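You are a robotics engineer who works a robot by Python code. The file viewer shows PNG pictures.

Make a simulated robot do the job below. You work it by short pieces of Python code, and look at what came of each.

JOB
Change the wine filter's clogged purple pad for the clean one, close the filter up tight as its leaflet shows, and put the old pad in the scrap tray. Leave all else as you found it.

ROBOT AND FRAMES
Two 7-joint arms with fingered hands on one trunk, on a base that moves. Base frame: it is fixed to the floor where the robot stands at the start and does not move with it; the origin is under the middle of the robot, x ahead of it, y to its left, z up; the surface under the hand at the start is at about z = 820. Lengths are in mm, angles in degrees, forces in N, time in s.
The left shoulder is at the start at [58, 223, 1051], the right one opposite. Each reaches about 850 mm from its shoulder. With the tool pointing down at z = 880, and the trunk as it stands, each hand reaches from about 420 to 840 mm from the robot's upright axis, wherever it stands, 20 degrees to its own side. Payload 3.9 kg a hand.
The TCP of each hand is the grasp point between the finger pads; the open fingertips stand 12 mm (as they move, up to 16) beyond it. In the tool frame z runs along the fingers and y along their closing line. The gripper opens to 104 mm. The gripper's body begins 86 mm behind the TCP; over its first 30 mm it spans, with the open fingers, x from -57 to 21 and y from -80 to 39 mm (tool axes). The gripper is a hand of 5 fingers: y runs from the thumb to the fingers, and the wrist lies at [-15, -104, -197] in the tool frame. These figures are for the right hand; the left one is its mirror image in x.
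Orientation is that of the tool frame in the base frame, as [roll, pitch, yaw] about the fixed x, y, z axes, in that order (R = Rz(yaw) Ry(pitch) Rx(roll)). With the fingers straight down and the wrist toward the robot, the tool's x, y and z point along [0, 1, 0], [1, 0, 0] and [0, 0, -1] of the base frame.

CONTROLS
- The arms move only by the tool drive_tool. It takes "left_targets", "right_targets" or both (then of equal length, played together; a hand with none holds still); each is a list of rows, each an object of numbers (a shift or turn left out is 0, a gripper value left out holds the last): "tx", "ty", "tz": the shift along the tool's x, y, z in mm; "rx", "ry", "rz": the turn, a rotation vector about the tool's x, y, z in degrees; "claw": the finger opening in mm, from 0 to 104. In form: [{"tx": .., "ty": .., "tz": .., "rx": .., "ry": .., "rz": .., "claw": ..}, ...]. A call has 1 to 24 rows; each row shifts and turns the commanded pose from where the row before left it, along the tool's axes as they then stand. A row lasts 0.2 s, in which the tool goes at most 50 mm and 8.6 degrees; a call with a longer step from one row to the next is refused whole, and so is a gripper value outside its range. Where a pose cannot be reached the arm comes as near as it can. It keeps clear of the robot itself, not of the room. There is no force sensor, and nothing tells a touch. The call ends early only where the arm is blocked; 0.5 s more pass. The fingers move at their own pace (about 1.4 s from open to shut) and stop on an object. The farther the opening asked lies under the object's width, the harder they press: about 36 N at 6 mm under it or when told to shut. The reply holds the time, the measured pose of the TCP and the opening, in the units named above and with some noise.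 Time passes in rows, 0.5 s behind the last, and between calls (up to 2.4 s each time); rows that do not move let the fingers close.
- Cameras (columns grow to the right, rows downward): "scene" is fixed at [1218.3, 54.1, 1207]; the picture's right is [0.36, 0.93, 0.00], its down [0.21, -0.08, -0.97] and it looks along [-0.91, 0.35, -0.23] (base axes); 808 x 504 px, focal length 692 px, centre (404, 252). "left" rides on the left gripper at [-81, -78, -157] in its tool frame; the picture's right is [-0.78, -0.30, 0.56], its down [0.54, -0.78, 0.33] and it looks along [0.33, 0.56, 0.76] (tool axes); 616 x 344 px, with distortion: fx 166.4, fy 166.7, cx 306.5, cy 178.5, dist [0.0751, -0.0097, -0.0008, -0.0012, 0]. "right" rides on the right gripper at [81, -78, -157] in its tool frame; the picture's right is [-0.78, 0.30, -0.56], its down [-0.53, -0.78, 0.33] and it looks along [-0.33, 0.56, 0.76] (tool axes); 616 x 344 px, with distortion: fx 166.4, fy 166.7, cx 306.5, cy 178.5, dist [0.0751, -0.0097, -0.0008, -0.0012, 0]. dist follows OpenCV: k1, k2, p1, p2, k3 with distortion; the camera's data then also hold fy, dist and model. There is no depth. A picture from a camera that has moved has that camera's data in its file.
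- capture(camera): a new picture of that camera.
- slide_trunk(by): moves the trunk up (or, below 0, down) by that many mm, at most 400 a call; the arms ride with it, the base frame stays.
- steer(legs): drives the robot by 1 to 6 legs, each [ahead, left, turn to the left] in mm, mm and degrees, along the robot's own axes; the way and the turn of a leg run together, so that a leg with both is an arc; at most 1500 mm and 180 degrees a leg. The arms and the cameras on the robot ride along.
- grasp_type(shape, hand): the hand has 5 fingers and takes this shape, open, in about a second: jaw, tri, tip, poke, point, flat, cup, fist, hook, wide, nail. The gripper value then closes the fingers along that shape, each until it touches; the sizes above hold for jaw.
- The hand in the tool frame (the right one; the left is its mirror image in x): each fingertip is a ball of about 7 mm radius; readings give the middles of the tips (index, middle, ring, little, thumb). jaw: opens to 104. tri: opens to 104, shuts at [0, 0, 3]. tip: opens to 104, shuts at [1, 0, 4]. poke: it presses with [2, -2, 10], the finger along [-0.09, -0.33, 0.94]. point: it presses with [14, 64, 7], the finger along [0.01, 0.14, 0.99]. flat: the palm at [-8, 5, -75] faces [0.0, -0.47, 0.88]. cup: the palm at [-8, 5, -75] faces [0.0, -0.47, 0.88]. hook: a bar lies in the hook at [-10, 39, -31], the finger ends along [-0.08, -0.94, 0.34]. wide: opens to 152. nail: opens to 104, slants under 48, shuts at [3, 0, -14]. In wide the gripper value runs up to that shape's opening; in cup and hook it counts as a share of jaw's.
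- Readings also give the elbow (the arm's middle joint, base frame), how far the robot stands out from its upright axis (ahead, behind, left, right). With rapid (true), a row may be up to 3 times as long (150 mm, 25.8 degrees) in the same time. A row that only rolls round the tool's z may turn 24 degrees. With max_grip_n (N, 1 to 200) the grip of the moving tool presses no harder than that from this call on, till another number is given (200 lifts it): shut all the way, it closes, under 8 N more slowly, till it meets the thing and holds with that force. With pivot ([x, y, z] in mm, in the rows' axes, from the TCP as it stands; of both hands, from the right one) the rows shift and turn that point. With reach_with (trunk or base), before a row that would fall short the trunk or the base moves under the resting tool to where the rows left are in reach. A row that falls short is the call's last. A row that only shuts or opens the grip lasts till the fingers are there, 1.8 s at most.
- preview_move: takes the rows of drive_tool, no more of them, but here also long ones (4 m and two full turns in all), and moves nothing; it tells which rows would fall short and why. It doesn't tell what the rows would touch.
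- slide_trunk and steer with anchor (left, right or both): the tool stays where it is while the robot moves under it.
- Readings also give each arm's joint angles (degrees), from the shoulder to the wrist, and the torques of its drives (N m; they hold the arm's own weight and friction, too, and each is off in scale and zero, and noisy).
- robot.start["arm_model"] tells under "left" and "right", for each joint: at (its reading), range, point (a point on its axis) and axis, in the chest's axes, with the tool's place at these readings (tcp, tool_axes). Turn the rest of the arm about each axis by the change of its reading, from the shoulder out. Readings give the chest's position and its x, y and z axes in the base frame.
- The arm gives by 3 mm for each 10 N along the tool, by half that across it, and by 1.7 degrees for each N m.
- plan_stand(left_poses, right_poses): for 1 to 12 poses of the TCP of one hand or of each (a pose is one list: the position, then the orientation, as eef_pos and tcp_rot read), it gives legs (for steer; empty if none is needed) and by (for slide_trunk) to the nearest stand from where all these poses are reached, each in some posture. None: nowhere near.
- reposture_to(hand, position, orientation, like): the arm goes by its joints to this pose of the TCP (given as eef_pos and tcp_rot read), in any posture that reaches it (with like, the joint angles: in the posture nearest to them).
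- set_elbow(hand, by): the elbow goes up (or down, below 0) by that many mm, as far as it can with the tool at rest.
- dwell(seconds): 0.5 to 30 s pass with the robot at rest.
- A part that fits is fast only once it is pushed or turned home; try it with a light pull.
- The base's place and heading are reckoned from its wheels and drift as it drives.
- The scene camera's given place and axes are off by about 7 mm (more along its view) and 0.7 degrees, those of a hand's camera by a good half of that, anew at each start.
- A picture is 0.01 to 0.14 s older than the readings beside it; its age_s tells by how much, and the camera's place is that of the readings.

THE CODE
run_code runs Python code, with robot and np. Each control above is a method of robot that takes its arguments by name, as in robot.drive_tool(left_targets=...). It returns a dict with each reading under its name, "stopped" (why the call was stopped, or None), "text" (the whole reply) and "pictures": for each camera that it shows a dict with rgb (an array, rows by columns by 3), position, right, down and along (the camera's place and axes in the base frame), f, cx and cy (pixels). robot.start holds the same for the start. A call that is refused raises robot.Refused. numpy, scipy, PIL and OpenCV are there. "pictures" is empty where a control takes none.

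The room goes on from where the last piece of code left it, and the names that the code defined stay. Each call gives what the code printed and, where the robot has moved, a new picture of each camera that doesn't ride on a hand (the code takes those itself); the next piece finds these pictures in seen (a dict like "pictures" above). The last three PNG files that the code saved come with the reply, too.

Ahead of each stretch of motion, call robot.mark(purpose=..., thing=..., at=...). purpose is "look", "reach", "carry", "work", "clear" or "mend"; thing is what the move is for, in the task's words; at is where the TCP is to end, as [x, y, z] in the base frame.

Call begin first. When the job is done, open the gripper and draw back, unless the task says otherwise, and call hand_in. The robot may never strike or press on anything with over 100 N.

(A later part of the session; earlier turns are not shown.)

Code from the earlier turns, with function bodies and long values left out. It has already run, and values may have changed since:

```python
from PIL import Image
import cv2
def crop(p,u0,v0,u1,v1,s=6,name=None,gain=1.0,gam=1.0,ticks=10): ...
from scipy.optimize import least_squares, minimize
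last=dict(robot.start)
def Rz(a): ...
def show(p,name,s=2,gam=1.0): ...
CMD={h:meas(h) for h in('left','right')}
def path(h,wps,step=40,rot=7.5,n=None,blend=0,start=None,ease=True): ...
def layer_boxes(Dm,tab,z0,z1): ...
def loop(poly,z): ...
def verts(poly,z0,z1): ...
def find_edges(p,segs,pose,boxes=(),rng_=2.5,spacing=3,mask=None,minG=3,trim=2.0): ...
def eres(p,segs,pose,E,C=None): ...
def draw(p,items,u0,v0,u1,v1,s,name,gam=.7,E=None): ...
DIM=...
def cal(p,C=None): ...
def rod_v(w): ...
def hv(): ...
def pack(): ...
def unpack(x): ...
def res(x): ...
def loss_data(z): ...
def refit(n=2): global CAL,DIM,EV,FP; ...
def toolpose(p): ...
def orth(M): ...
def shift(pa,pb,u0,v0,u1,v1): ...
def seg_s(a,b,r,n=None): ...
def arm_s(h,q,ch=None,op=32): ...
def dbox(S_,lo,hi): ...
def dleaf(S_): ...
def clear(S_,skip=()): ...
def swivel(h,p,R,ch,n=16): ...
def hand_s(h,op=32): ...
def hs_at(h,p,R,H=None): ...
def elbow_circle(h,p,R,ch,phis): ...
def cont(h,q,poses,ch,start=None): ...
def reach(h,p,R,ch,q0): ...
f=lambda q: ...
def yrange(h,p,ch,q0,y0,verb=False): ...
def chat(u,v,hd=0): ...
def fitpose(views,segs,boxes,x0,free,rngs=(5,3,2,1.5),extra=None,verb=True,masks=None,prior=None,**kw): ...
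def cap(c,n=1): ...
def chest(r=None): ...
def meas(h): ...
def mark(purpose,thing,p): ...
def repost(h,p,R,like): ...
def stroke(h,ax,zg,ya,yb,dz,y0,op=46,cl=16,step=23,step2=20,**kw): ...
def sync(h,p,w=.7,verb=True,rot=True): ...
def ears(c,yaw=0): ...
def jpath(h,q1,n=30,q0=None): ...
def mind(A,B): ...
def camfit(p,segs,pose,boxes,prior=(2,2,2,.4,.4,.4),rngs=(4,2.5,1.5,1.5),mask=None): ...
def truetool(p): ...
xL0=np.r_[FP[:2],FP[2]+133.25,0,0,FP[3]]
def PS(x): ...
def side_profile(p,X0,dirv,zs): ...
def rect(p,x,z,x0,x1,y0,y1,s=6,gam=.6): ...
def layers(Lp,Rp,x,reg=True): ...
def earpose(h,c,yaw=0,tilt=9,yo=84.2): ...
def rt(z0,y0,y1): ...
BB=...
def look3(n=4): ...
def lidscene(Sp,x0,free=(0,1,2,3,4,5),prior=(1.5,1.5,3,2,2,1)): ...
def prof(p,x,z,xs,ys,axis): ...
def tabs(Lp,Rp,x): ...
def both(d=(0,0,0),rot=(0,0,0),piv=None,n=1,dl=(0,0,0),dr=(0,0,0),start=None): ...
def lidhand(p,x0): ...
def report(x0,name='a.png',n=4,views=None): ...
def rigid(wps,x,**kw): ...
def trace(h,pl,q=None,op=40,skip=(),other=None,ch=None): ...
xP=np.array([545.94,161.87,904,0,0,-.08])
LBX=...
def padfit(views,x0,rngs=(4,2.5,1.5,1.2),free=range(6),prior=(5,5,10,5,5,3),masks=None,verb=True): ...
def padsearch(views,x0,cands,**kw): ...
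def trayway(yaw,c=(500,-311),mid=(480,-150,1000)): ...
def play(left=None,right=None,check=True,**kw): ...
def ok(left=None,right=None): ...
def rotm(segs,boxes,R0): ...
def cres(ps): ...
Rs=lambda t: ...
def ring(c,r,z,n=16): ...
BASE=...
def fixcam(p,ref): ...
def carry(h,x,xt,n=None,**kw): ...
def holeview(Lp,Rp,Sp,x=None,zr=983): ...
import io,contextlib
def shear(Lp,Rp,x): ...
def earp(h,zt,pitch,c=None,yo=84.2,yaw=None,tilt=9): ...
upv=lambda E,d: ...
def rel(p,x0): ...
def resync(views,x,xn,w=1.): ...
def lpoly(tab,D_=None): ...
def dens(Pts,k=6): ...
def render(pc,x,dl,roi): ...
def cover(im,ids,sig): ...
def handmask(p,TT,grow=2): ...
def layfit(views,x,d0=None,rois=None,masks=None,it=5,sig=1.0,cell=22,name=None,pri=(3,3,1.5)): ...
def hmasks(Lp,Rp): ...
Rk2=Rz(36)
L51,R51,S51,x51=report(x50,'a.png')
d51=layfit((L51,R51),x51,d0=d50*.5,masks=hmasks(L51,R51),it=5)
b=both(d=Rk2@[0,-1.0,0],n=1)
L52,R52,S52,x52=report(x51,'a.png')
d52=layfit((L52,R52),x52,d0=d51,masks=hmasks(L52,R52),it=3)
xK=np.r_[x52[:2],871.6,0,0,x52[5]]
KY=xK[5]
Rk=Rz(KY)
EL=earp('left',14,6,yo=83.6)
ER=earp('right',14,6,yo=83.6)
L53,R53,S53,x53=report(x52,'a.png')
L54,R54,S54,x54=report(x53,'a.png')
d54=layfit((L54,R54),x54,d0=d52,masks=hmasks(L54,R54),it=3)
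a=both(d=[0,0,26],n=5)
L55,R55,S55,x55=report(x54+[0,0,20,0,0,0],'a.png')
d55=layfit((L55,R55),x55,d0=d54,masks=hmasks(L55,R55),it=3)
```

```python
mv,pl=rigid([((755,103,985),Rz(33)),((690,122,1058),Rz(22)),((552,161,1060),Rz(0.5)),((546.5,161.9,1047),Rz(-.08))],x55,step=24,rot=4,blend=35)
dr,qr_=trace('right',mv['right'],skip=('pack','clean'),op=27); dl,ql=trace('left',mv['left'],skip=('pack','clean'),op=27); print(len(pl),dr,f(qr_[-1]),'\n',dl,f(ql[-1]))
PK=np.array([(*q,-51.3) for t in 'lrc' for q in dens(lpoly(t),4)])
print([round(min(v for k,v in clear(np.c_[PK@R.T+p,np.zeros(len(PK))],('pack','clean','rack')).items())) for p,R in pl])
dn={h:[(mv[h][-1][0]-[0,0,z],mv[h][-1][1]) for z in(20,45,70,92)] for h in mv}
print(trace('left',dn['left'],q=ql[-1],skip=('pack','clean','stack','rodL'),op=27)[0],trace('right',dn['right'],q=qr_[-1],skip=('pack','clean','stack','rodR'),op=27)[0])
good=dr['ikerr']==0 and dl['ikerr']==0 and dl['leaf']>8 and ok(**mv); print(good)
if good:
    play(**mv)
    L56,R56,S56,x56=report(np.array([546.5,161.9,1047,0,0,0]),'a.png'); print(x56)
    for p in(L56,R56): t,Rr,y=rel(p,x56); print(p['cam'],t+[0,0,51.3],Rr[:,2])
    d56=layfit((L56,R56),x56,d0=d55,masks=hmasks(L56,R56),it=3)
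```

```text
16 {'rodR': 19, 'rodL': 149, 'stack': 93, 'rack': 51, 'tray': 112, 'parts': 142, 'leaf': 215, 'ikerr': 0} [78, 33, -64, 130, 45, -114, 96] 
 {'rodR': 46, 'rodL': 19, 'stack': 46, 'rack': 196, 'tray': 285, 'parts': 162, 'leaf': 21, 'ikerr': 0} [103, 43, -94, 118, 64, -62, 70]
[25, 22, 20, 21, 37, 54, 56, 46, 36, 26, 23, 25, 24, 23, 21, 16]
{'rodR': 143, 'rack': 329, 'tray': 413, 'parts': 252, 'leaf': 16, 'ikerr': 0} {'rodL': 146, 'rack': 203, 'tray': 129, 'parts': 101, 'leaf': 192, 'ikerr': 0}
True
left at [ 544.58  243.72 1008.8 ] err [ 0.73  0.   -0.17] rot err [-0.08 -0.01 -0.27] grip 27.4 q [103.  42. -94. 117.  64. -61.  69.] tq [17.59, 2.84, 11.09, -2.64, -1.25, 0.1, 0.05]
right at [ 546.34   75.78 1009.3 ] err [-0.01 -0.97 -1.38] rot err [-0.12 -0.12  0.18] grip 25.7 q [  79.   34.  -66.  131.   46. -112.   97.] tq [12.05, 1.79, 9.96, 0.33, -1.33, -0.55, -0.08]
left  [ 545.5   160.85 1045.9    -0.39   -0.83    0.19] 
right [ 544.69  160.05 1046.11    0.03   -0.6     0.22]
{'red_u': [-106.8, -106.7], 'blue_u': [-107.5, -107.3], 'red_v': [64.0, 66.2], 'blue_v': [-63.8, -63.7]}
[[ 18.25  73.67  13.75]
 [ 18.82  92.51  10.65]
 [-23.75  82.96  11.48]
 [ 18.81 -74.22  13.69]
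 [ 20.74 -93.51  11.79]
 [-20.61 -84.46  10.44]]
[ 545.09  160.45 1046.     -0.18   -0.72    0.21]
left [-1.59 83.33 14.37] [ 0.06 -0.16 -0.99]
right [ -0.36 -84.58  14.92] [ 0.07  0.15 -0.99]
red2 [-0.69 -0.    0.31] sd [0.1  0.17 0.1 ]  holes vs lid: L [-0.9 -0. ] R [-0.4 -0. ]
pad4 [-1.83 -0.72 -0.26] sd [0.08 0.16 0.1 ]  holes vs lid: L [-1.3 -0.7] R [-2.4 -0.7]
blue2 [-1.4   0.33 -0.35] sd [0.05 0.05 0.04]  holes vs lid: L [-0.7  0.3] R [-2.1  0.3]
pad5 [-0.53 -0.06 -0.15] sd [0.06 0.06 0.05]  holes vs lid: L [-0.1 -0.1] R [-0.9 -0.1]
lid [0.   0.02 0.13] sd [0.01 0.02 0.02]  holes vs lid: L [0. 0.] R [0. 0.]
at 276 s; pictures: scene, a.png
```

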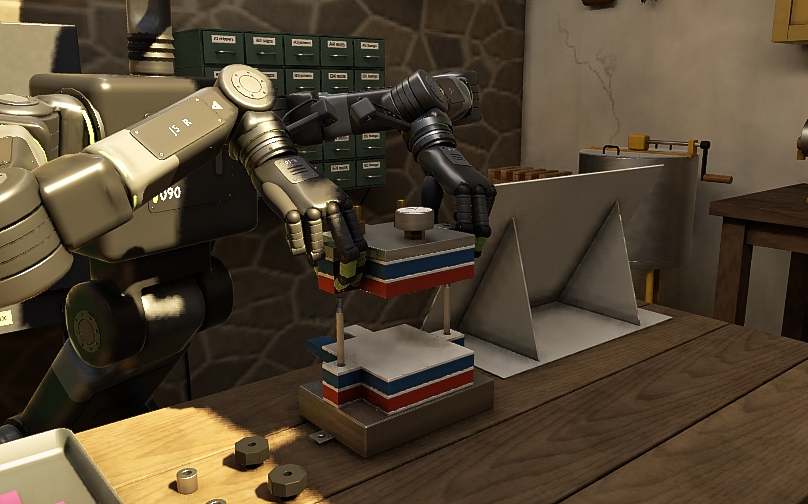

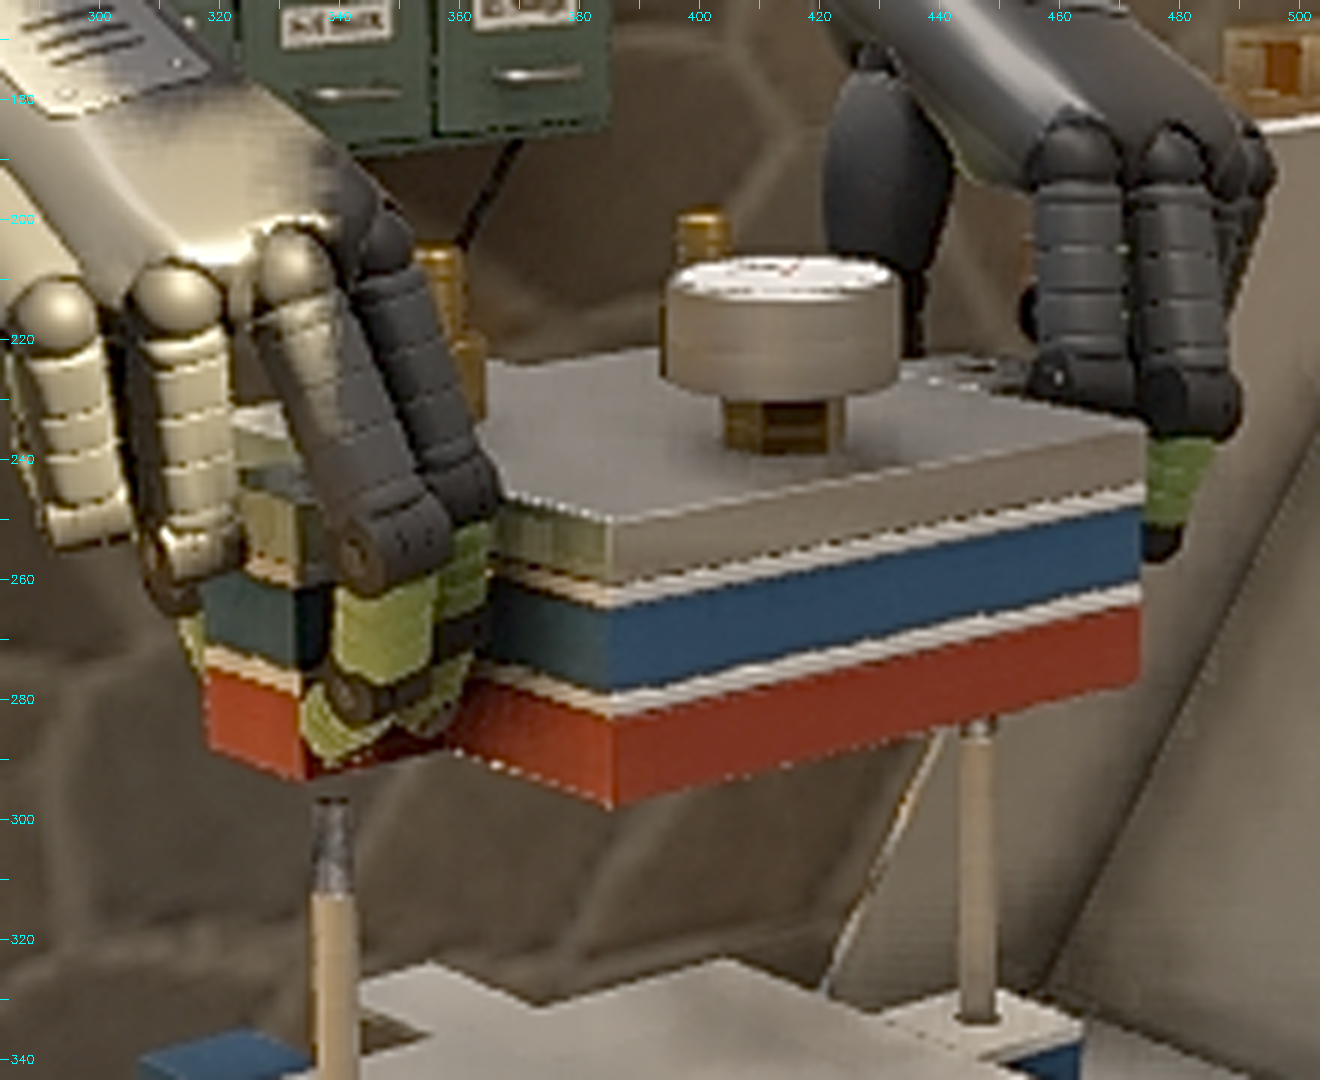

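```python
show(L56,'b.png',2,.7); show(R56,'c.png',2,.7)
RP=lpoly('l'); REDS=loop([tuple(q) for q in RP],-51.3)+verts([tuple(RP[i]) for i in(0,1,13,14)],-51.3,-35.3)+loop([tuple(q) for q in RP],-35.3)
mS=np.zeros((504,808),np.uint8); cv2.fillPoly(mS,[np.array([[280,150],[368,150],[368,283],[345,292],[334.5,291],[334.5,262],[316.5,262],[316,290],[280,290]],np.int32)],1); mS[150:262,474:500]=1
xs,E=fitpose([S56],REDS,BB,x56+[-.7,1,0,0,0,0],range(6),rngs=(3,2,1.2),spacing=1.5,masks=[mS],prior=np.array([1.5,1.5,1.5,.3,.3,.3])/.5)
draw(S56,[(REDS,PS(xs),BB)],300,230,490,345,7,'a.png',gam=.6,E=E[0]);
```

```text
fit [ 544.42  160.28 1046.67   -0.24   -0.89    0.74] n [184] med [0.16] sd [0.99 0.83 0.45 0.12 0.22 0.22]
at 276 s; pictures: b.png, c.png, a.png
```

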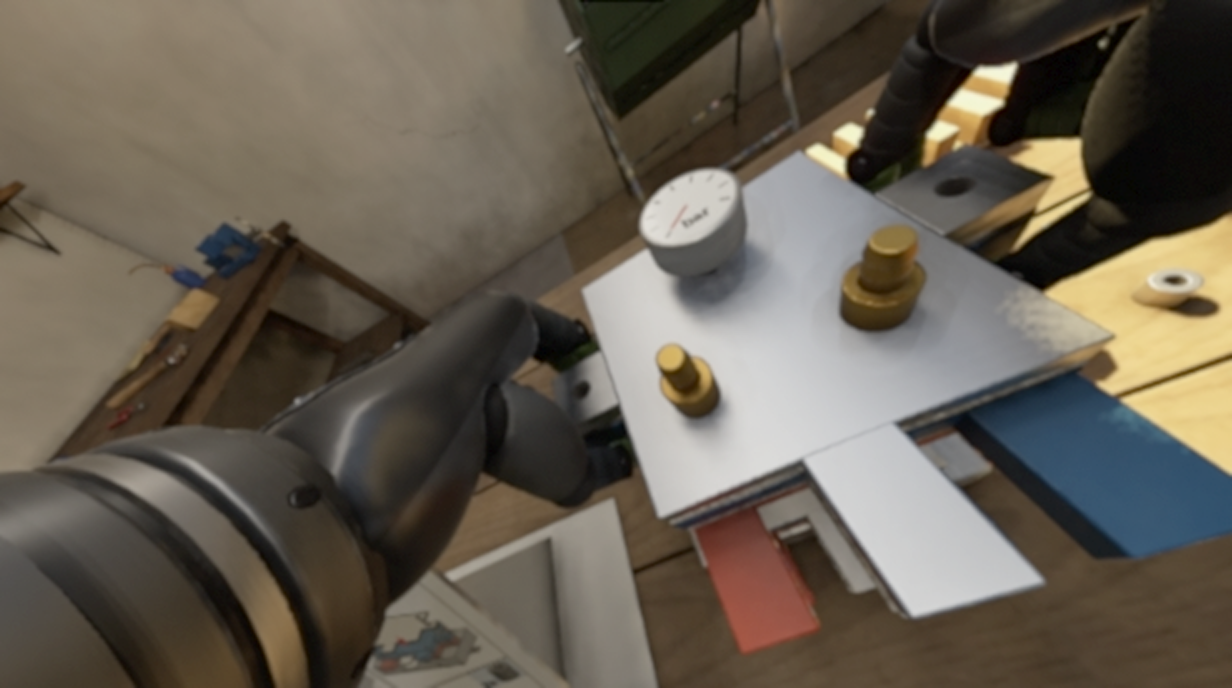

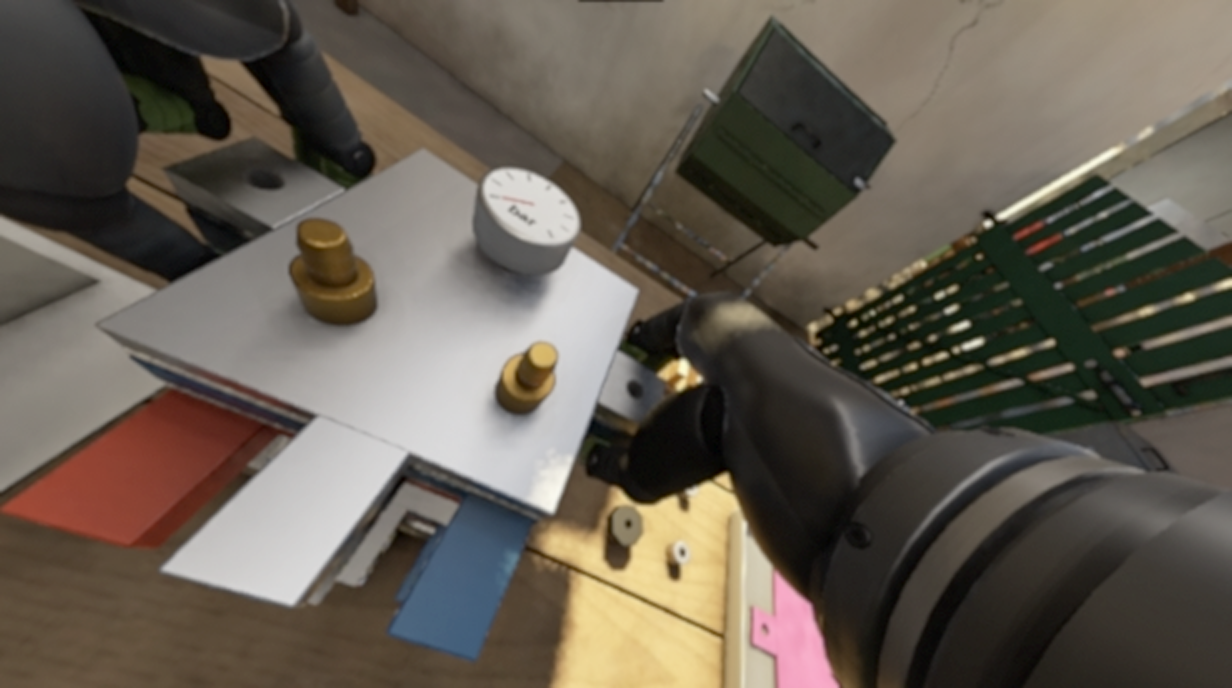

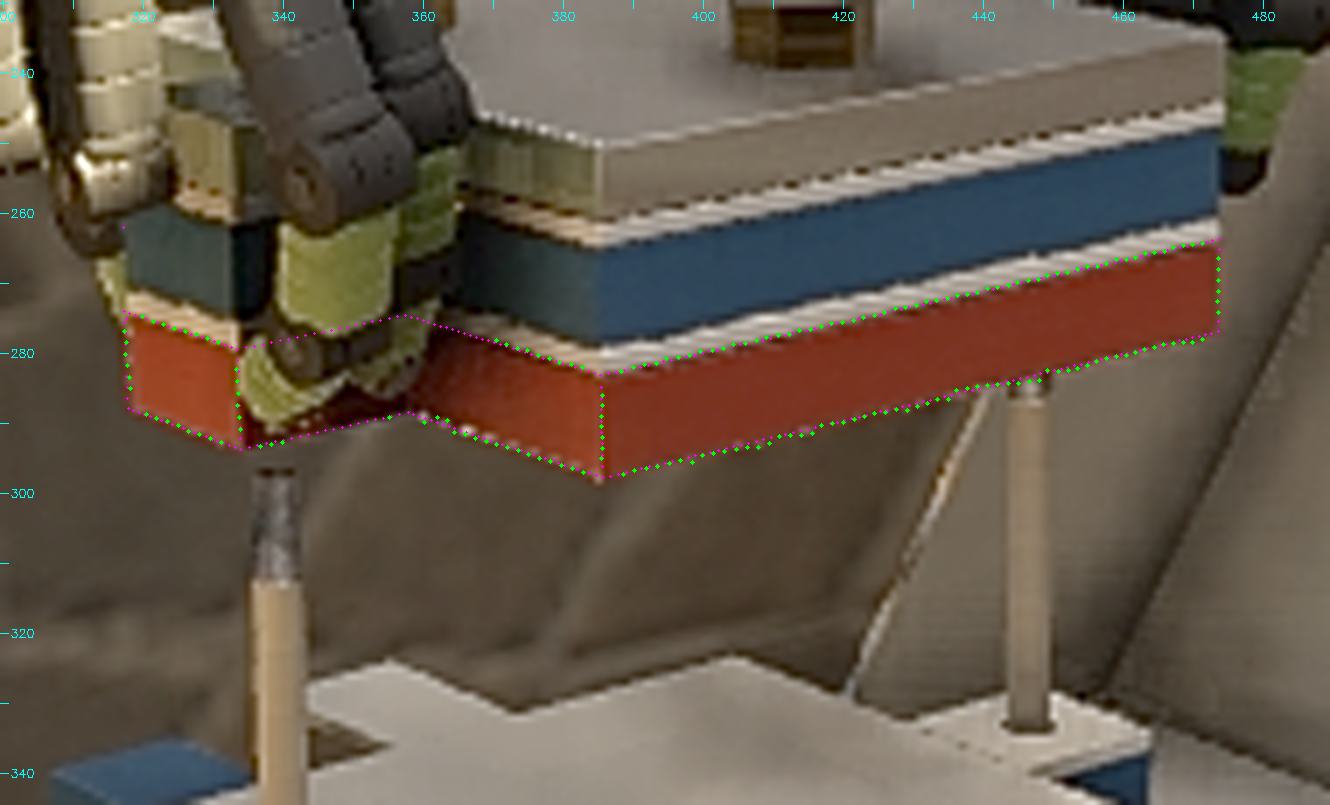

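```python
def packbox(x):
    d=x[:3]-xP[:3]; return [(list(np.array(a)+d-[1.5,1.5,0]),list(np.array(b)+d+[1.5,1.5,0])) for t,z0,z1 in(('l',-51.3,-35.3),('c',-35.3,0),('r',-31.3,-15.3)) for a,b in layer_boxes(DIM,t,z0,z1)]
LOWS=loop([tuple(q) for q in lpoly('c')],0)+loop([tuple(q) for q in lpoly('r')],-4)[7:10]+loop([tuple(q) for q in lpoly('l')],-24)[7:10]+BASE
def jointfit(Lp,Rp,Sp,x,dred,mS,name=None):
    """x: lid pose to which both hand cameras are registered; returns corrected lid pose"""
    o,R=PS(x); bx=LBX+packbox(x); REDo=[(tuple(np.array(a)+np.r_[dred[:2],0]),tuple(np.array(b)+np.r_[dred[:2],0])) for a,b in REDS]
    def low(y):  # pose of lower stack in the cameras' frame if the lid is truly at y
        o1,R1=PS(y); M=R@R1.T; return o+M@(xP[:3]-o1),M@PS(xP)[1]
    y=x.copy()
    for rg_ in(2.5,1.8,1.2):
        Eh=[find_edges(p,LOWS,low(y),bx,rng_=rg_,spacing=1.5,minG=2.5) for p in(Lp,Rp)]; Es=find_edges(Sp,REDo,PS(y),BB,rng_=rg_,spacing=1.5,mask=mS)
        s=least_squares(lambda y:np.concatenate([eres(p,LOWS,low(y),E) for p,E in zip((Lp,Rp),Eh)]+[eres(Sp,REDo,PS(y),Es),(y-x)/np.array([3,3,3,.4,.4,.4])]),y,loss='cauchy',f_scale=.35); y=s.x
    print('joint lid',y,'sd',np.sqrt(np.diag(np.linalg.pinv(s.jac.T@s.jac)))*.5,[len(E[0]) for E in Eh])
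    if name: Image.fromarray(np.hstack([draw(Lp,[(LOWS,low(y),bx)],335,205,505,315,4,None,gam=.6,E=Eh[0]),draw(Rp,[(LOWS,low(y),bx)],110,205,280,315,4,None,gam=.6,E=Eh[1])])).save(name)
    return y
y56=jointfit(L56,R56,S56,x56,[-.8,-.2],mS,'a.png')
for nm,dr_ in(('22',[0,0]),('23',[-1,-.7])):
    g=globals(); x=g['x'+nm]; m2=np.roll(mS,int(round((1046-x[2])*.93)),0); b=io.StringIO()
    with contextlib.redirect_stdout(b): report(x,'c.png',views=(g['L'+nm],g['R'+nm],g['S'+nm]))
    print(nm,x); jointfit(g['L'+nm],g['R'+nm],g['S'+nm],x,dr_,m2,'b.png')
```

```text
joint lid [ 544.77  161.32 1046.74    0.08   -0.72    0.34] sd [0.29 0.23 0.22 0.09 0.11 0.08] [100, 88]
22 [545.87 161.88 968.26   0.57   0.05  -0.41]
joint lid [544.79 162.89 967.93   0.76  -0.27  -0.54] sd [0.19 0.17 0.21 0.09 0.15 0.09] [112, 65]
23 [ 545.21  165.33 1050.33   -0.05   -1.77   -0.62]
joint lid [ 545.22  165.32 1051.02   -0.14   -1.68   -0.43] sd [0.46 0.35 0.39 0.17 0.15 0.12] [111, 55]
at 276 s; pictures: a.png, c.png, b.png
```

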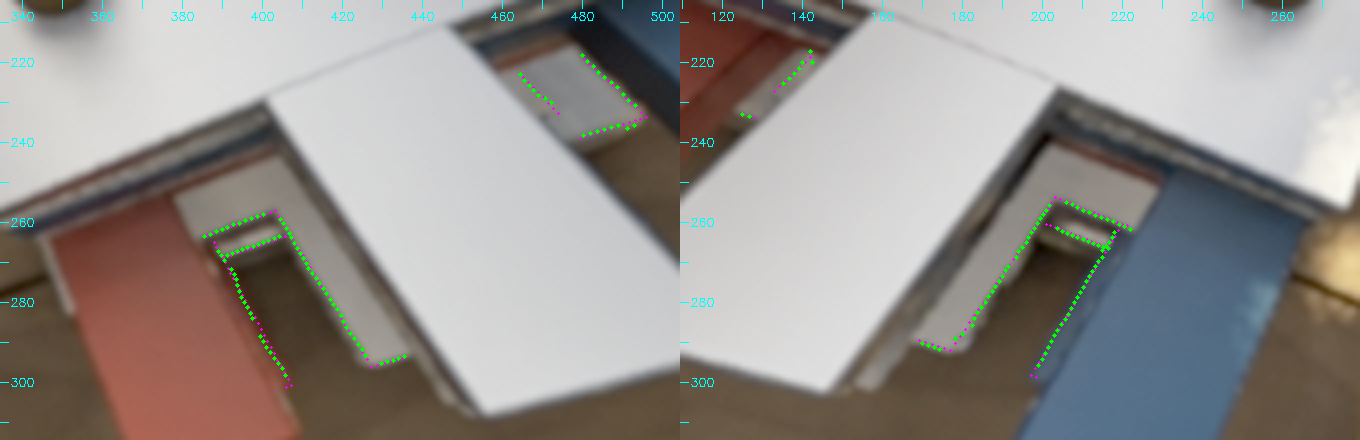

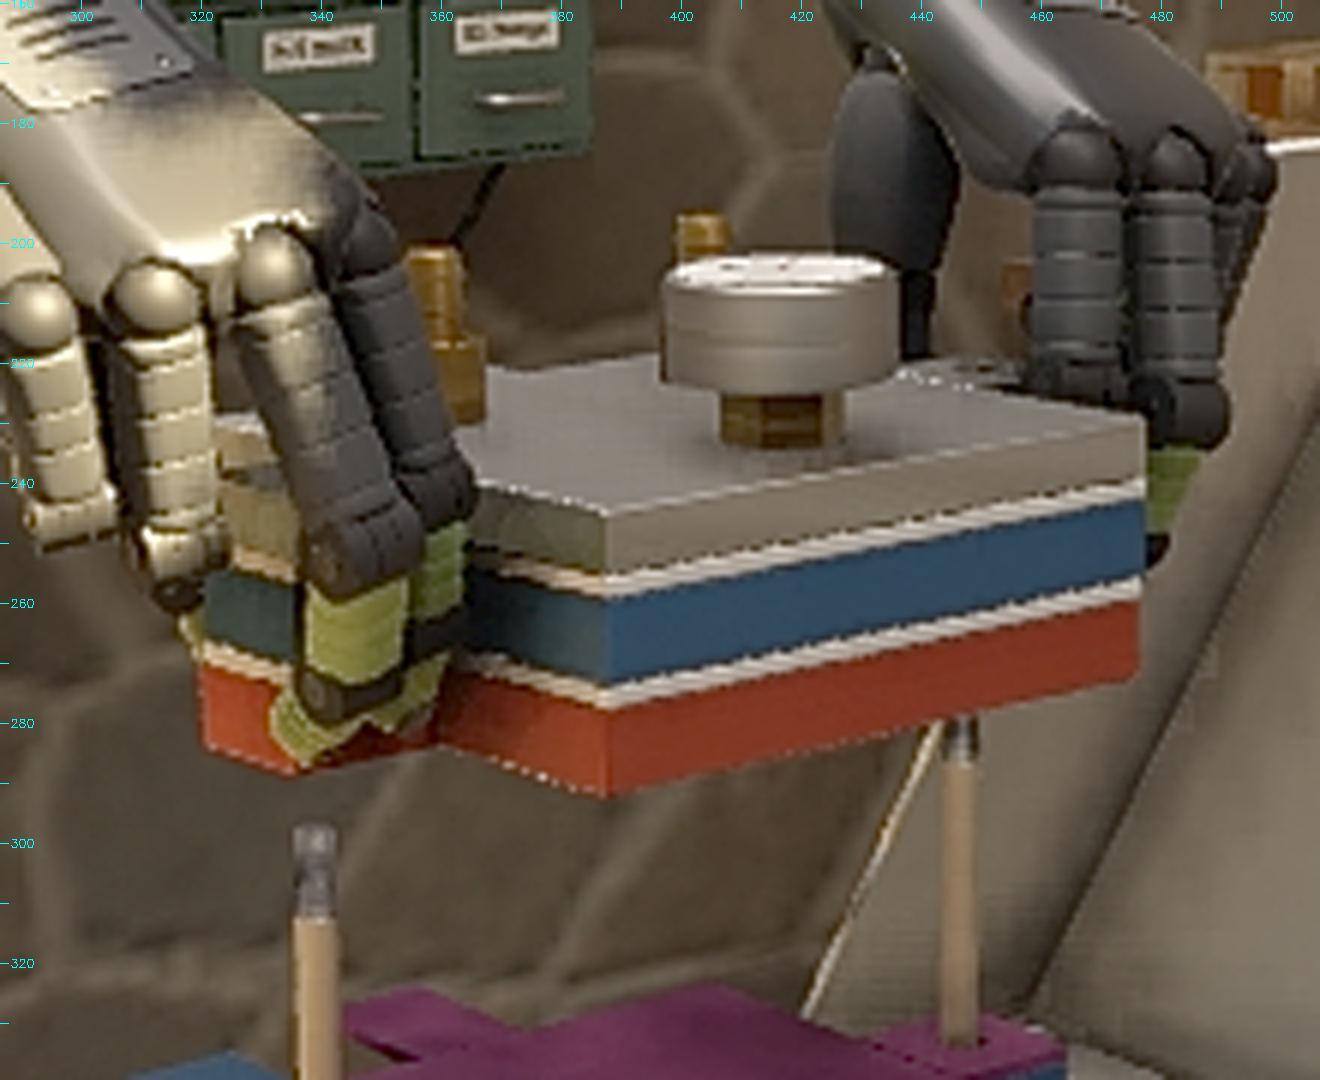

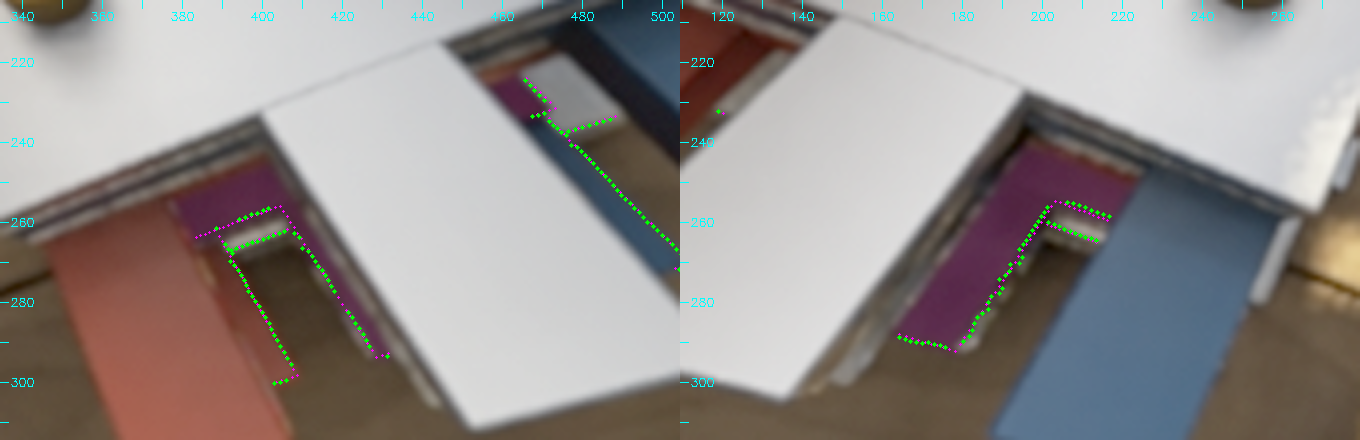

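```python
xt=np.array([546.8,162.1,1037.3,0,0,.1])
mv,pl=rigid([PS(xt)],y56,n=3); play(**mv)
def state(x0,name='a.png'):
    b=io.StringIO()
    with contextlib.redirect_stdout(b): Lp,Rp,Sp,x=report(x0,name)
    print('hand cams',x,[(rel0(p,x)) for p in(Lp,Rp)]); m2=np.roll(mS,int(round((1046-x[2])*.93)),0)
    y=jointfit(Lp,Rp,Sp,x,[-.8,-.2],m2); return Lp,Rp,Sp,x,y
def rel0(p,x): 
    pt,Rt=truetool(p); o,R=PS(x); return (R.T@(pt-o)+[0,0,51.3]).round(1).tolist()
L57,R57,S57,x57,y57=state(xt)
```

```text
left at [545.33 246.32 999.3 ] err [-0.42  1.87 -0.12] rot err [-0.19  0.16 -0.17] grip 27.2 q [102.  42. -94. 116.  64. -61.  69.] tq [17.07, 1.16, 10.26, -2.59, -1.34, 0.13, 0.0]
right at [545.45  74.7  999.5 ] err [-2.11 -2.77 -1.86] rot err [ 0.05 -0.05  0.34] grip 25.7 q [  83.   36.  -72.  131.   48. -108.  100.] tq [11.88, 2.51, 9.88, 0.54, -1.49, -0.58, -0.01]
hand cams [ 546.36  162.   1036.72    0.03    0.08    0.37] [[-1.7, 83.4, 14.4], [-0.4, -84.6, 14.9]]
joint lid [ 547.75  161.98 1038.16    0.2     0.59    0.22] sd [0.3  0.27 0.25 0.14 0.12 0.13] [126, 82]
at 277 s; pictures: scene, a.png
```

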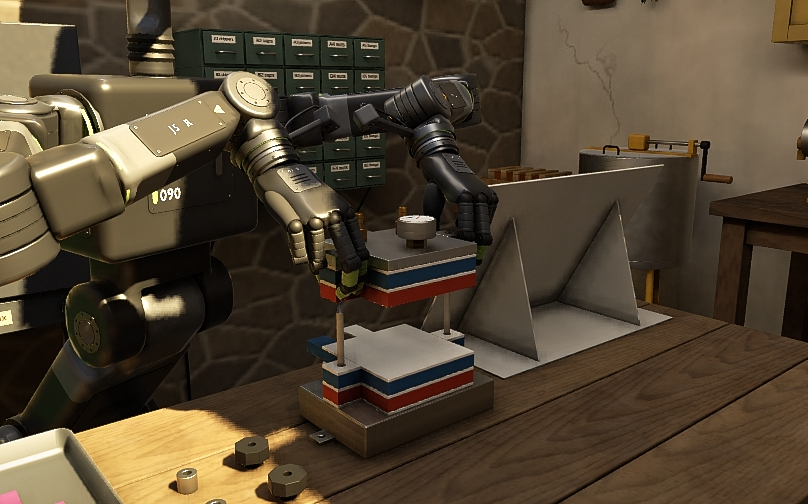

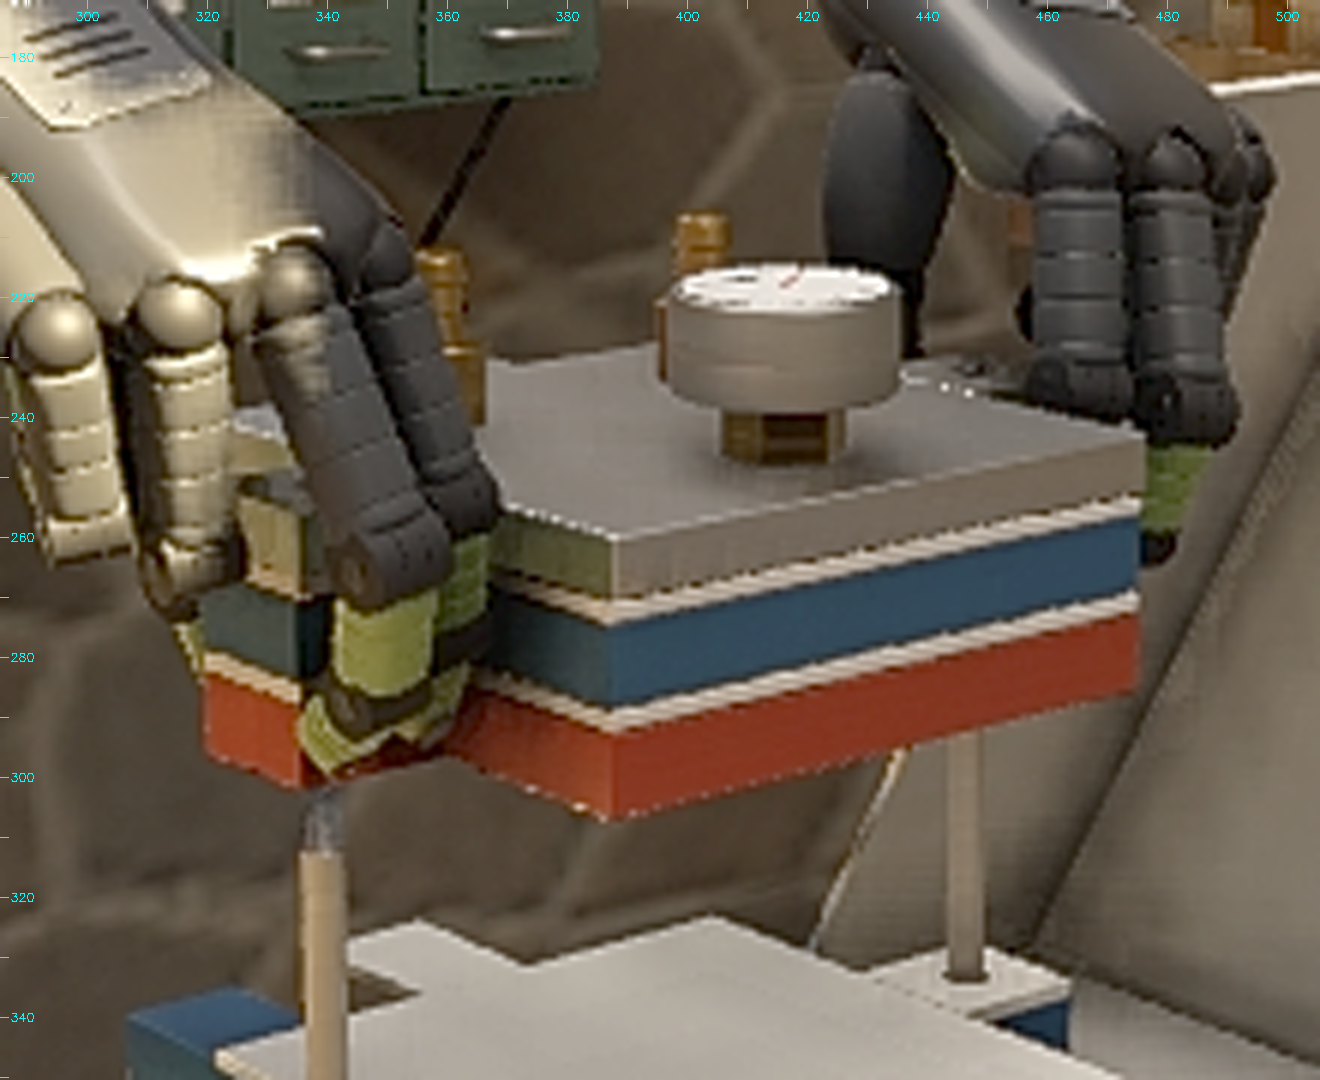

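```python
play(**both(d=[-.2,0,-12],n=5))
L58,R58,S58,x58,y58=state(x57-[0,0,12,0,0,0])
```

```text
left at [544.1  247.36 987.9 ] err [-1.46  2.91  0.48] rot err [-0.19  0.16 -0.17] grip 27.0 q [101.  42. -95. 117.  62. -60.  70.] tq [17.04, 1.38, 10.42, -2.04, -1.21, 0.2, 0.04]
right at [546.4   75.34 989.  ] err [-0.96 -2.13 -0.36] rot err [ 0.15 -0.05  0.34] grip 25.7 q [  86.   37.  -76.  131.   48. -104.  103.] tq [11.42, 2.62, 9.64, -0.16, -1.62, -0.47, 0.02]
hand cams [ 546.27  162.35 1025.67    0.09   -0.11    0.47] [[-1.7, 83.4, 14.4], [-0.4, -84.6, 15.0]]
joint lid [ 547.66  161.46 1026.76    0.43    0.45    0.35] sd [0.26 0.26 0.23 0.14 0.11 0.12] [128, 88]
at 279 s; pictures: scene, a.png
```

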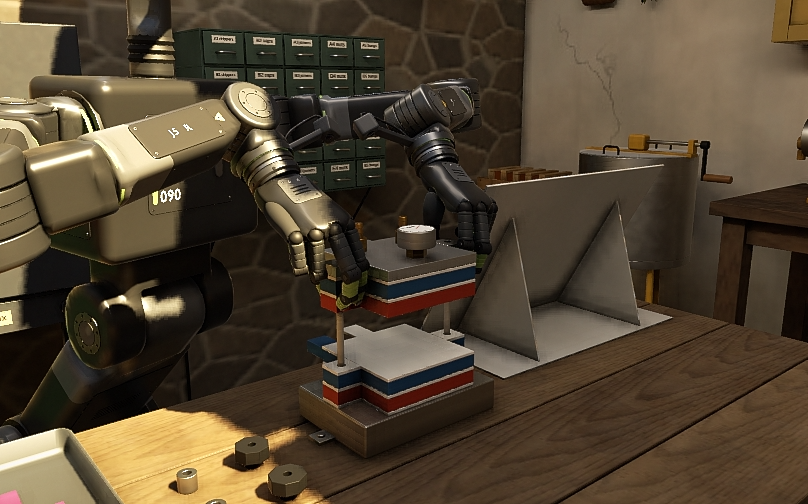

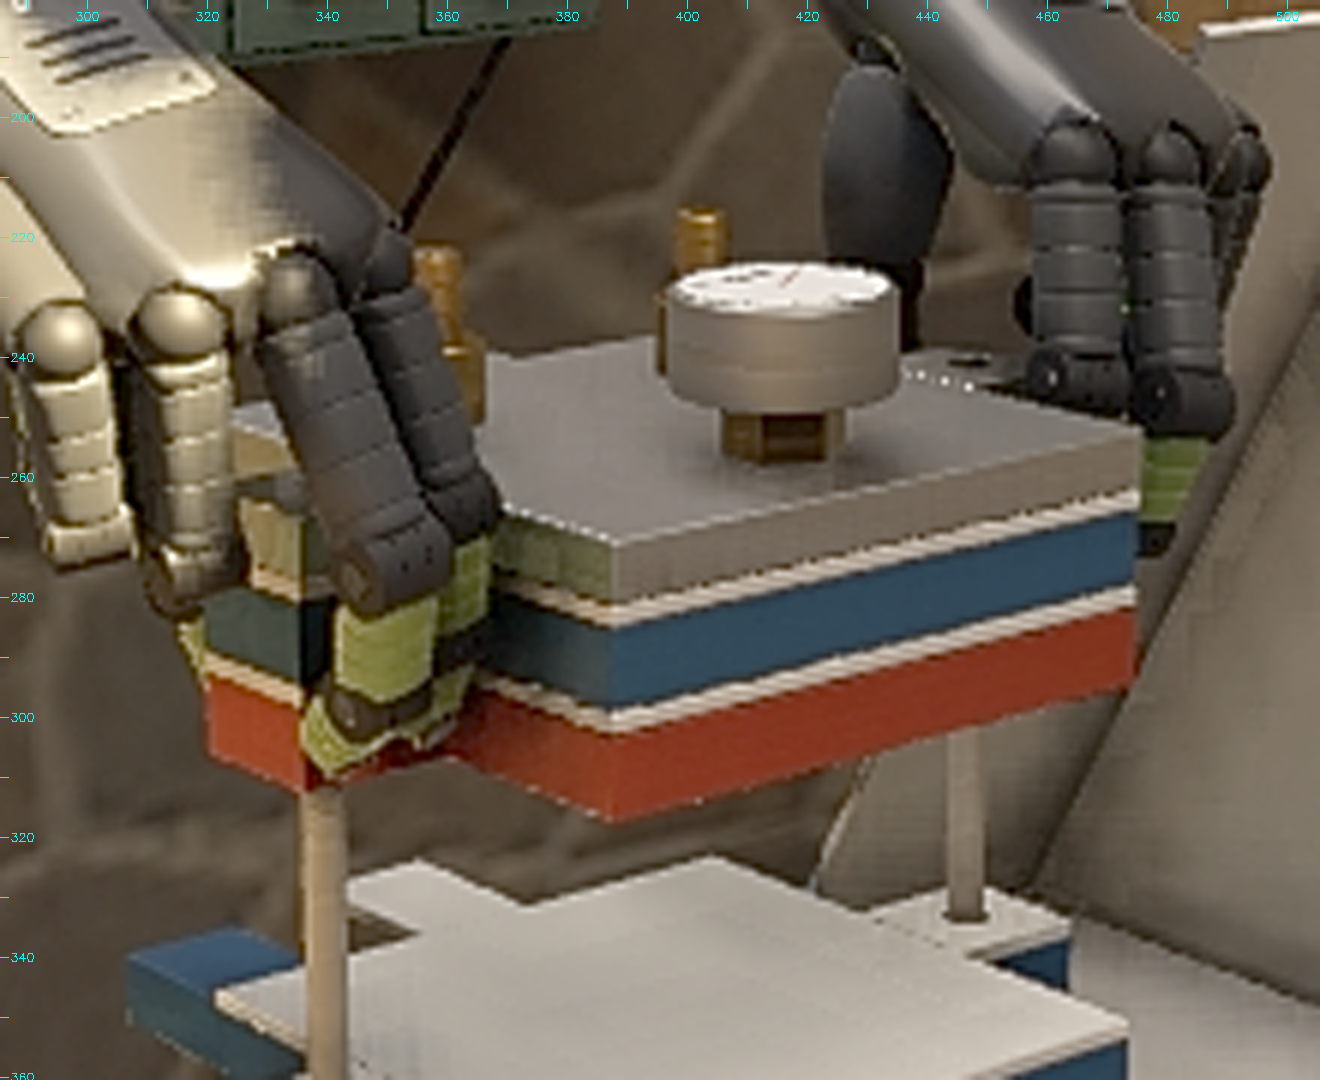

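```python
play(**both(d=[0,0,-18],n=6))
L59,R59,S59,x59,y59=state(x58-[0,0,17,0,0,0])
```

```text
left at [546.95 245.15 968.2 ] err [ 1.39  0.7  -1.22] rot err [-0.19  0.16 -0.17] grip 27.0 q [100.  42. -97. 117.  60. -59.  71.] tq [17.3, 1.64, 10.49, -2.39, -1.19, 0.36, 0.01]
right at [546.78  75.53 969.6 ] err [-0.59 -1.94 -1.76] rot err [0.05 0.05 0.16] grip 25.7 q [  84.   38.  -78.  131.   46. -104.  103.] tq [11.53, 1.17, 10.07, 0.09, -1.64, -0.27, -0.02]
hand cams [ 547.02  162.53 1005.67   -0.23   -0.13    0.19] [[-1.6, 83.3, 14.5], [-0.6, -84.4, 15.1]]
joint lid [ 546.92  162.28 1006.51   -0.05   -0.13    0.21] sd [0.23 0.21 0.23 0.1  0.12 0.08] [113, 108]
at 281 s; pictures: scene, a.png
```

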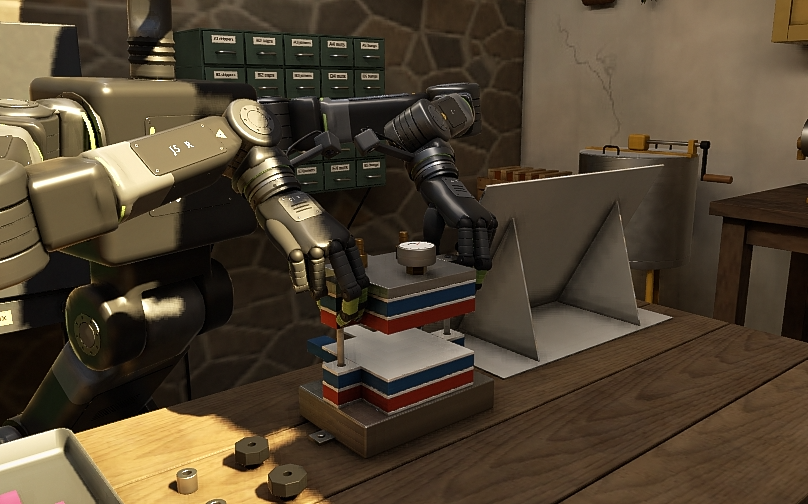

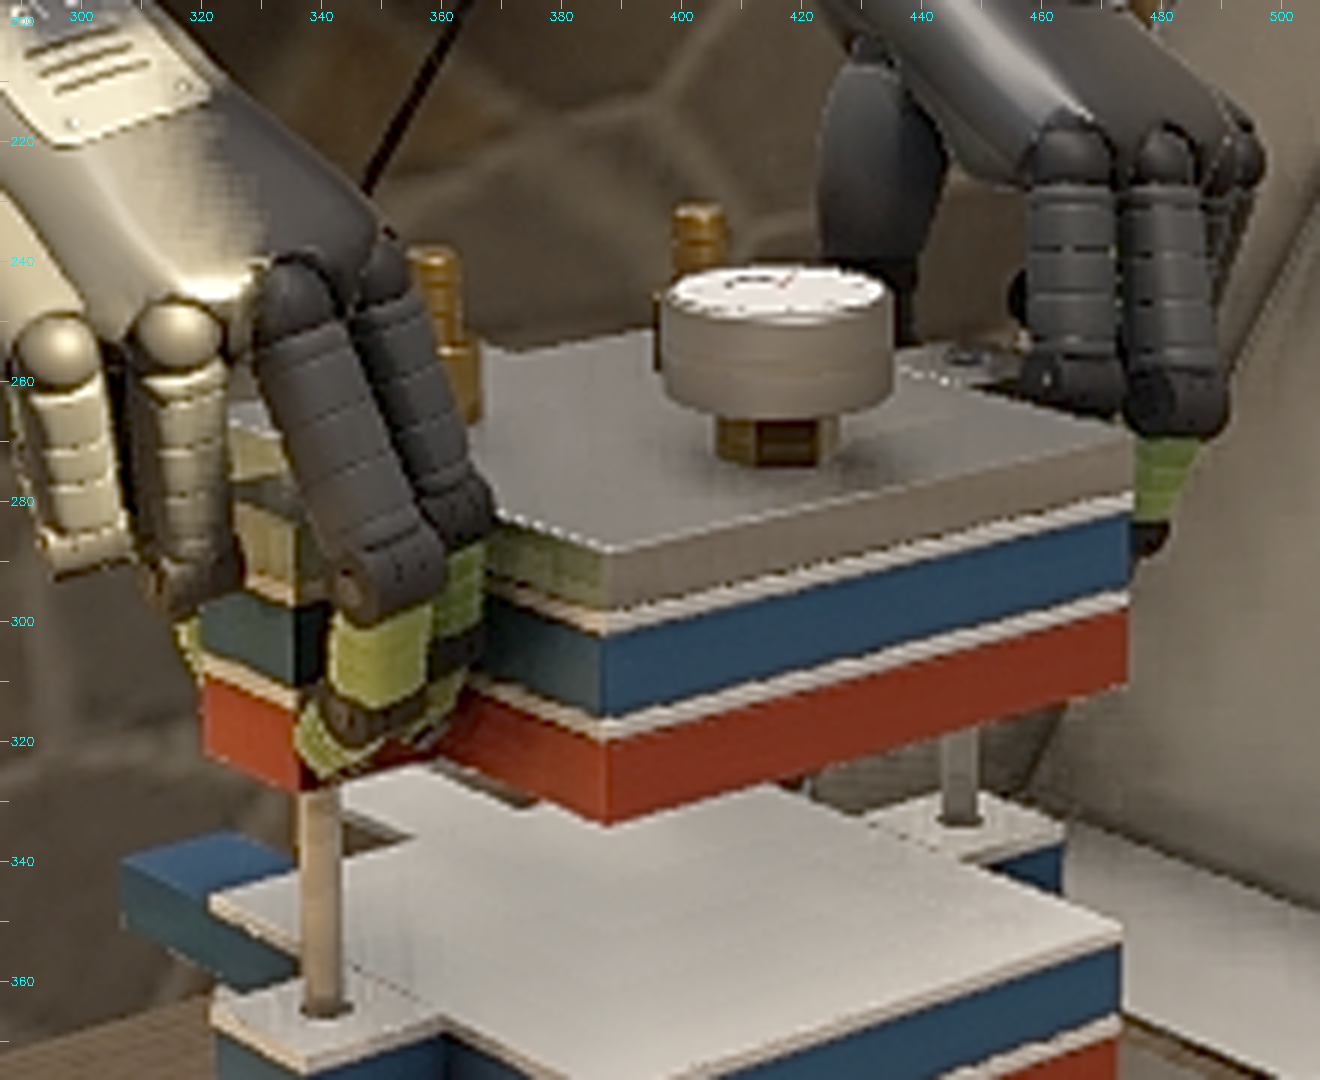

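```python
a=both(d=[-.8,-.2,-5],rot=(0,0,-.15),n=2); b=both(d=[0,0,-14],n=5,start={h:a[h][-1] for h in a})
play(left=a['left']+b['left'],right=a['right']+b['right'])
L60,R60,S60,x60,y60=state(x59-[.8,0,19,0,0,0])
```

```text
left at [544.26 245.94 949.  ] err [-0.72  1.69 -1.42] rot err [-0.09  0.06  0.19] grip 26.8 q [ 97.  42. -98. 117.  56. -57.  73.] tq [16.67, 2.8, 9.35, -1.15, -0.94, 0.0, -0.03]
right at [546.24  75.18 951.7 ] err [-0.1  -2.09 -0.66] rot err [0.05 0.05 0.31] grip 25.7 q [  81.   38.  -80.  131.   42. -102.  104.] tq [11.29, 2.36, 9.62, 0.85, -1.56, -0.56, 0.0]
hand cams [547.04 161.88 986.82  -0.08  -0.14   0.23] [[-1.9, 83.4, 14.5], [-0.7, -84.5, 15.2]]
joint lid [546.45 162.29 987.89   0.14  -0.12   0.33] sd [0.2  0.2  0.24 0.12 0.13 0.08] [118, 115]
at 282 s; pictures: scene, a.png
```

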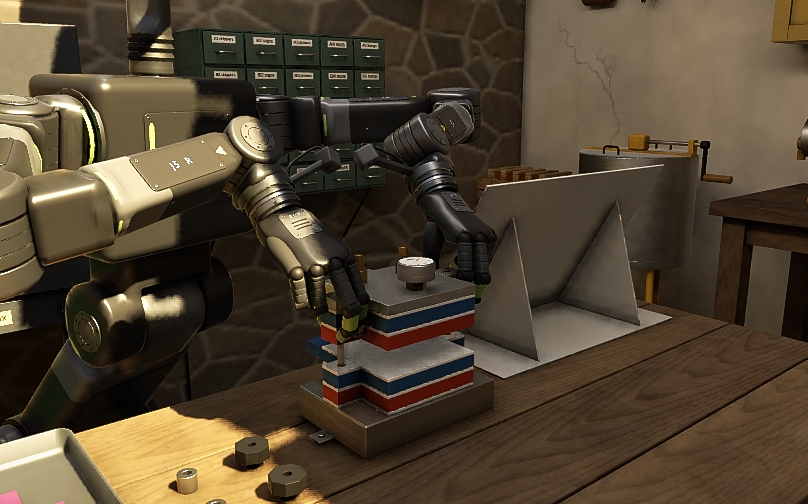

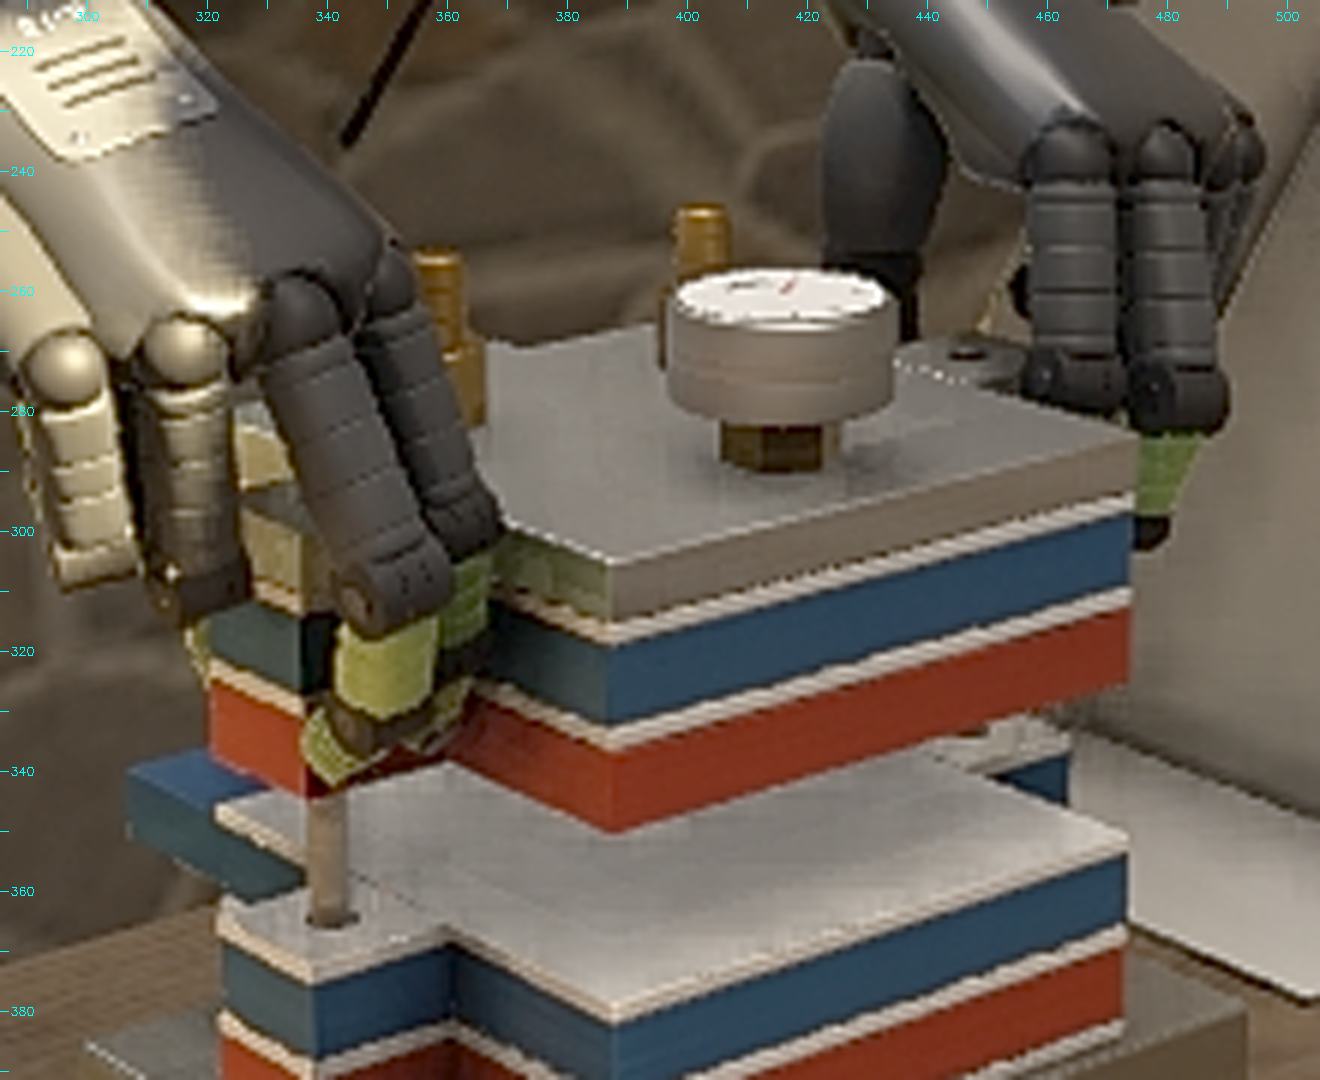

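```python
zs=[4,9,14,19,24,28,31,33,34.5]
play(**{h:[(CMD[h][0]-[.2*z/34,0,z],CMD[h][1]) for z in zs] for h in CMD})
L61,R61,S61,x61=report(xL0,'a.png'); print(x61)
```

```text
left at [545.08 246.19 918.1 ] err [0.31 1.94 2.18] rot err [0.01 0.06 0.19] grip 24.8 q [ 93.  42. -99. 116.  50. -56.  74.] tq [15.25, 1.08, 8.07, -1.51, -0.78, 0.06, 0.01]
right at [544.88  76.47 918.2 ] err [-1.26 -0.79  0.34] rot err [-0.05  0.05  0.31] grip 24.7 q [ 78.  38. -83. 130.  37. -99. 105.] tq [10.34, 2.31, 8.16, 0.14, -1.35, -0.62, 0.03]
left  [548.07 163.45 955.33  -0.1   -0.41   0.05] 
right [546.36 162.51 955.62   0.16  -0.05  -0.09]
{'red_u': [-107.4, -107.3], 'blue_u': [-106.9, -106.7], 'red_v': [62.6, 63.0], 'blue_v': [-64.9, -64.4]}
[[ 17.26  73.31  11.81]
 [ 14.55  90.42   9.88]
 [-21.81  81.05  10.18]
 [ 18.95 -74.09  14.06]
 [ 16.63 -93.28  10.79]
 [-21.42 -85.09  11.52]]
[547.22 162.98 955.47   0.03  -0.23  -0.02]
at 285 s; pictures: scene, a.png
```

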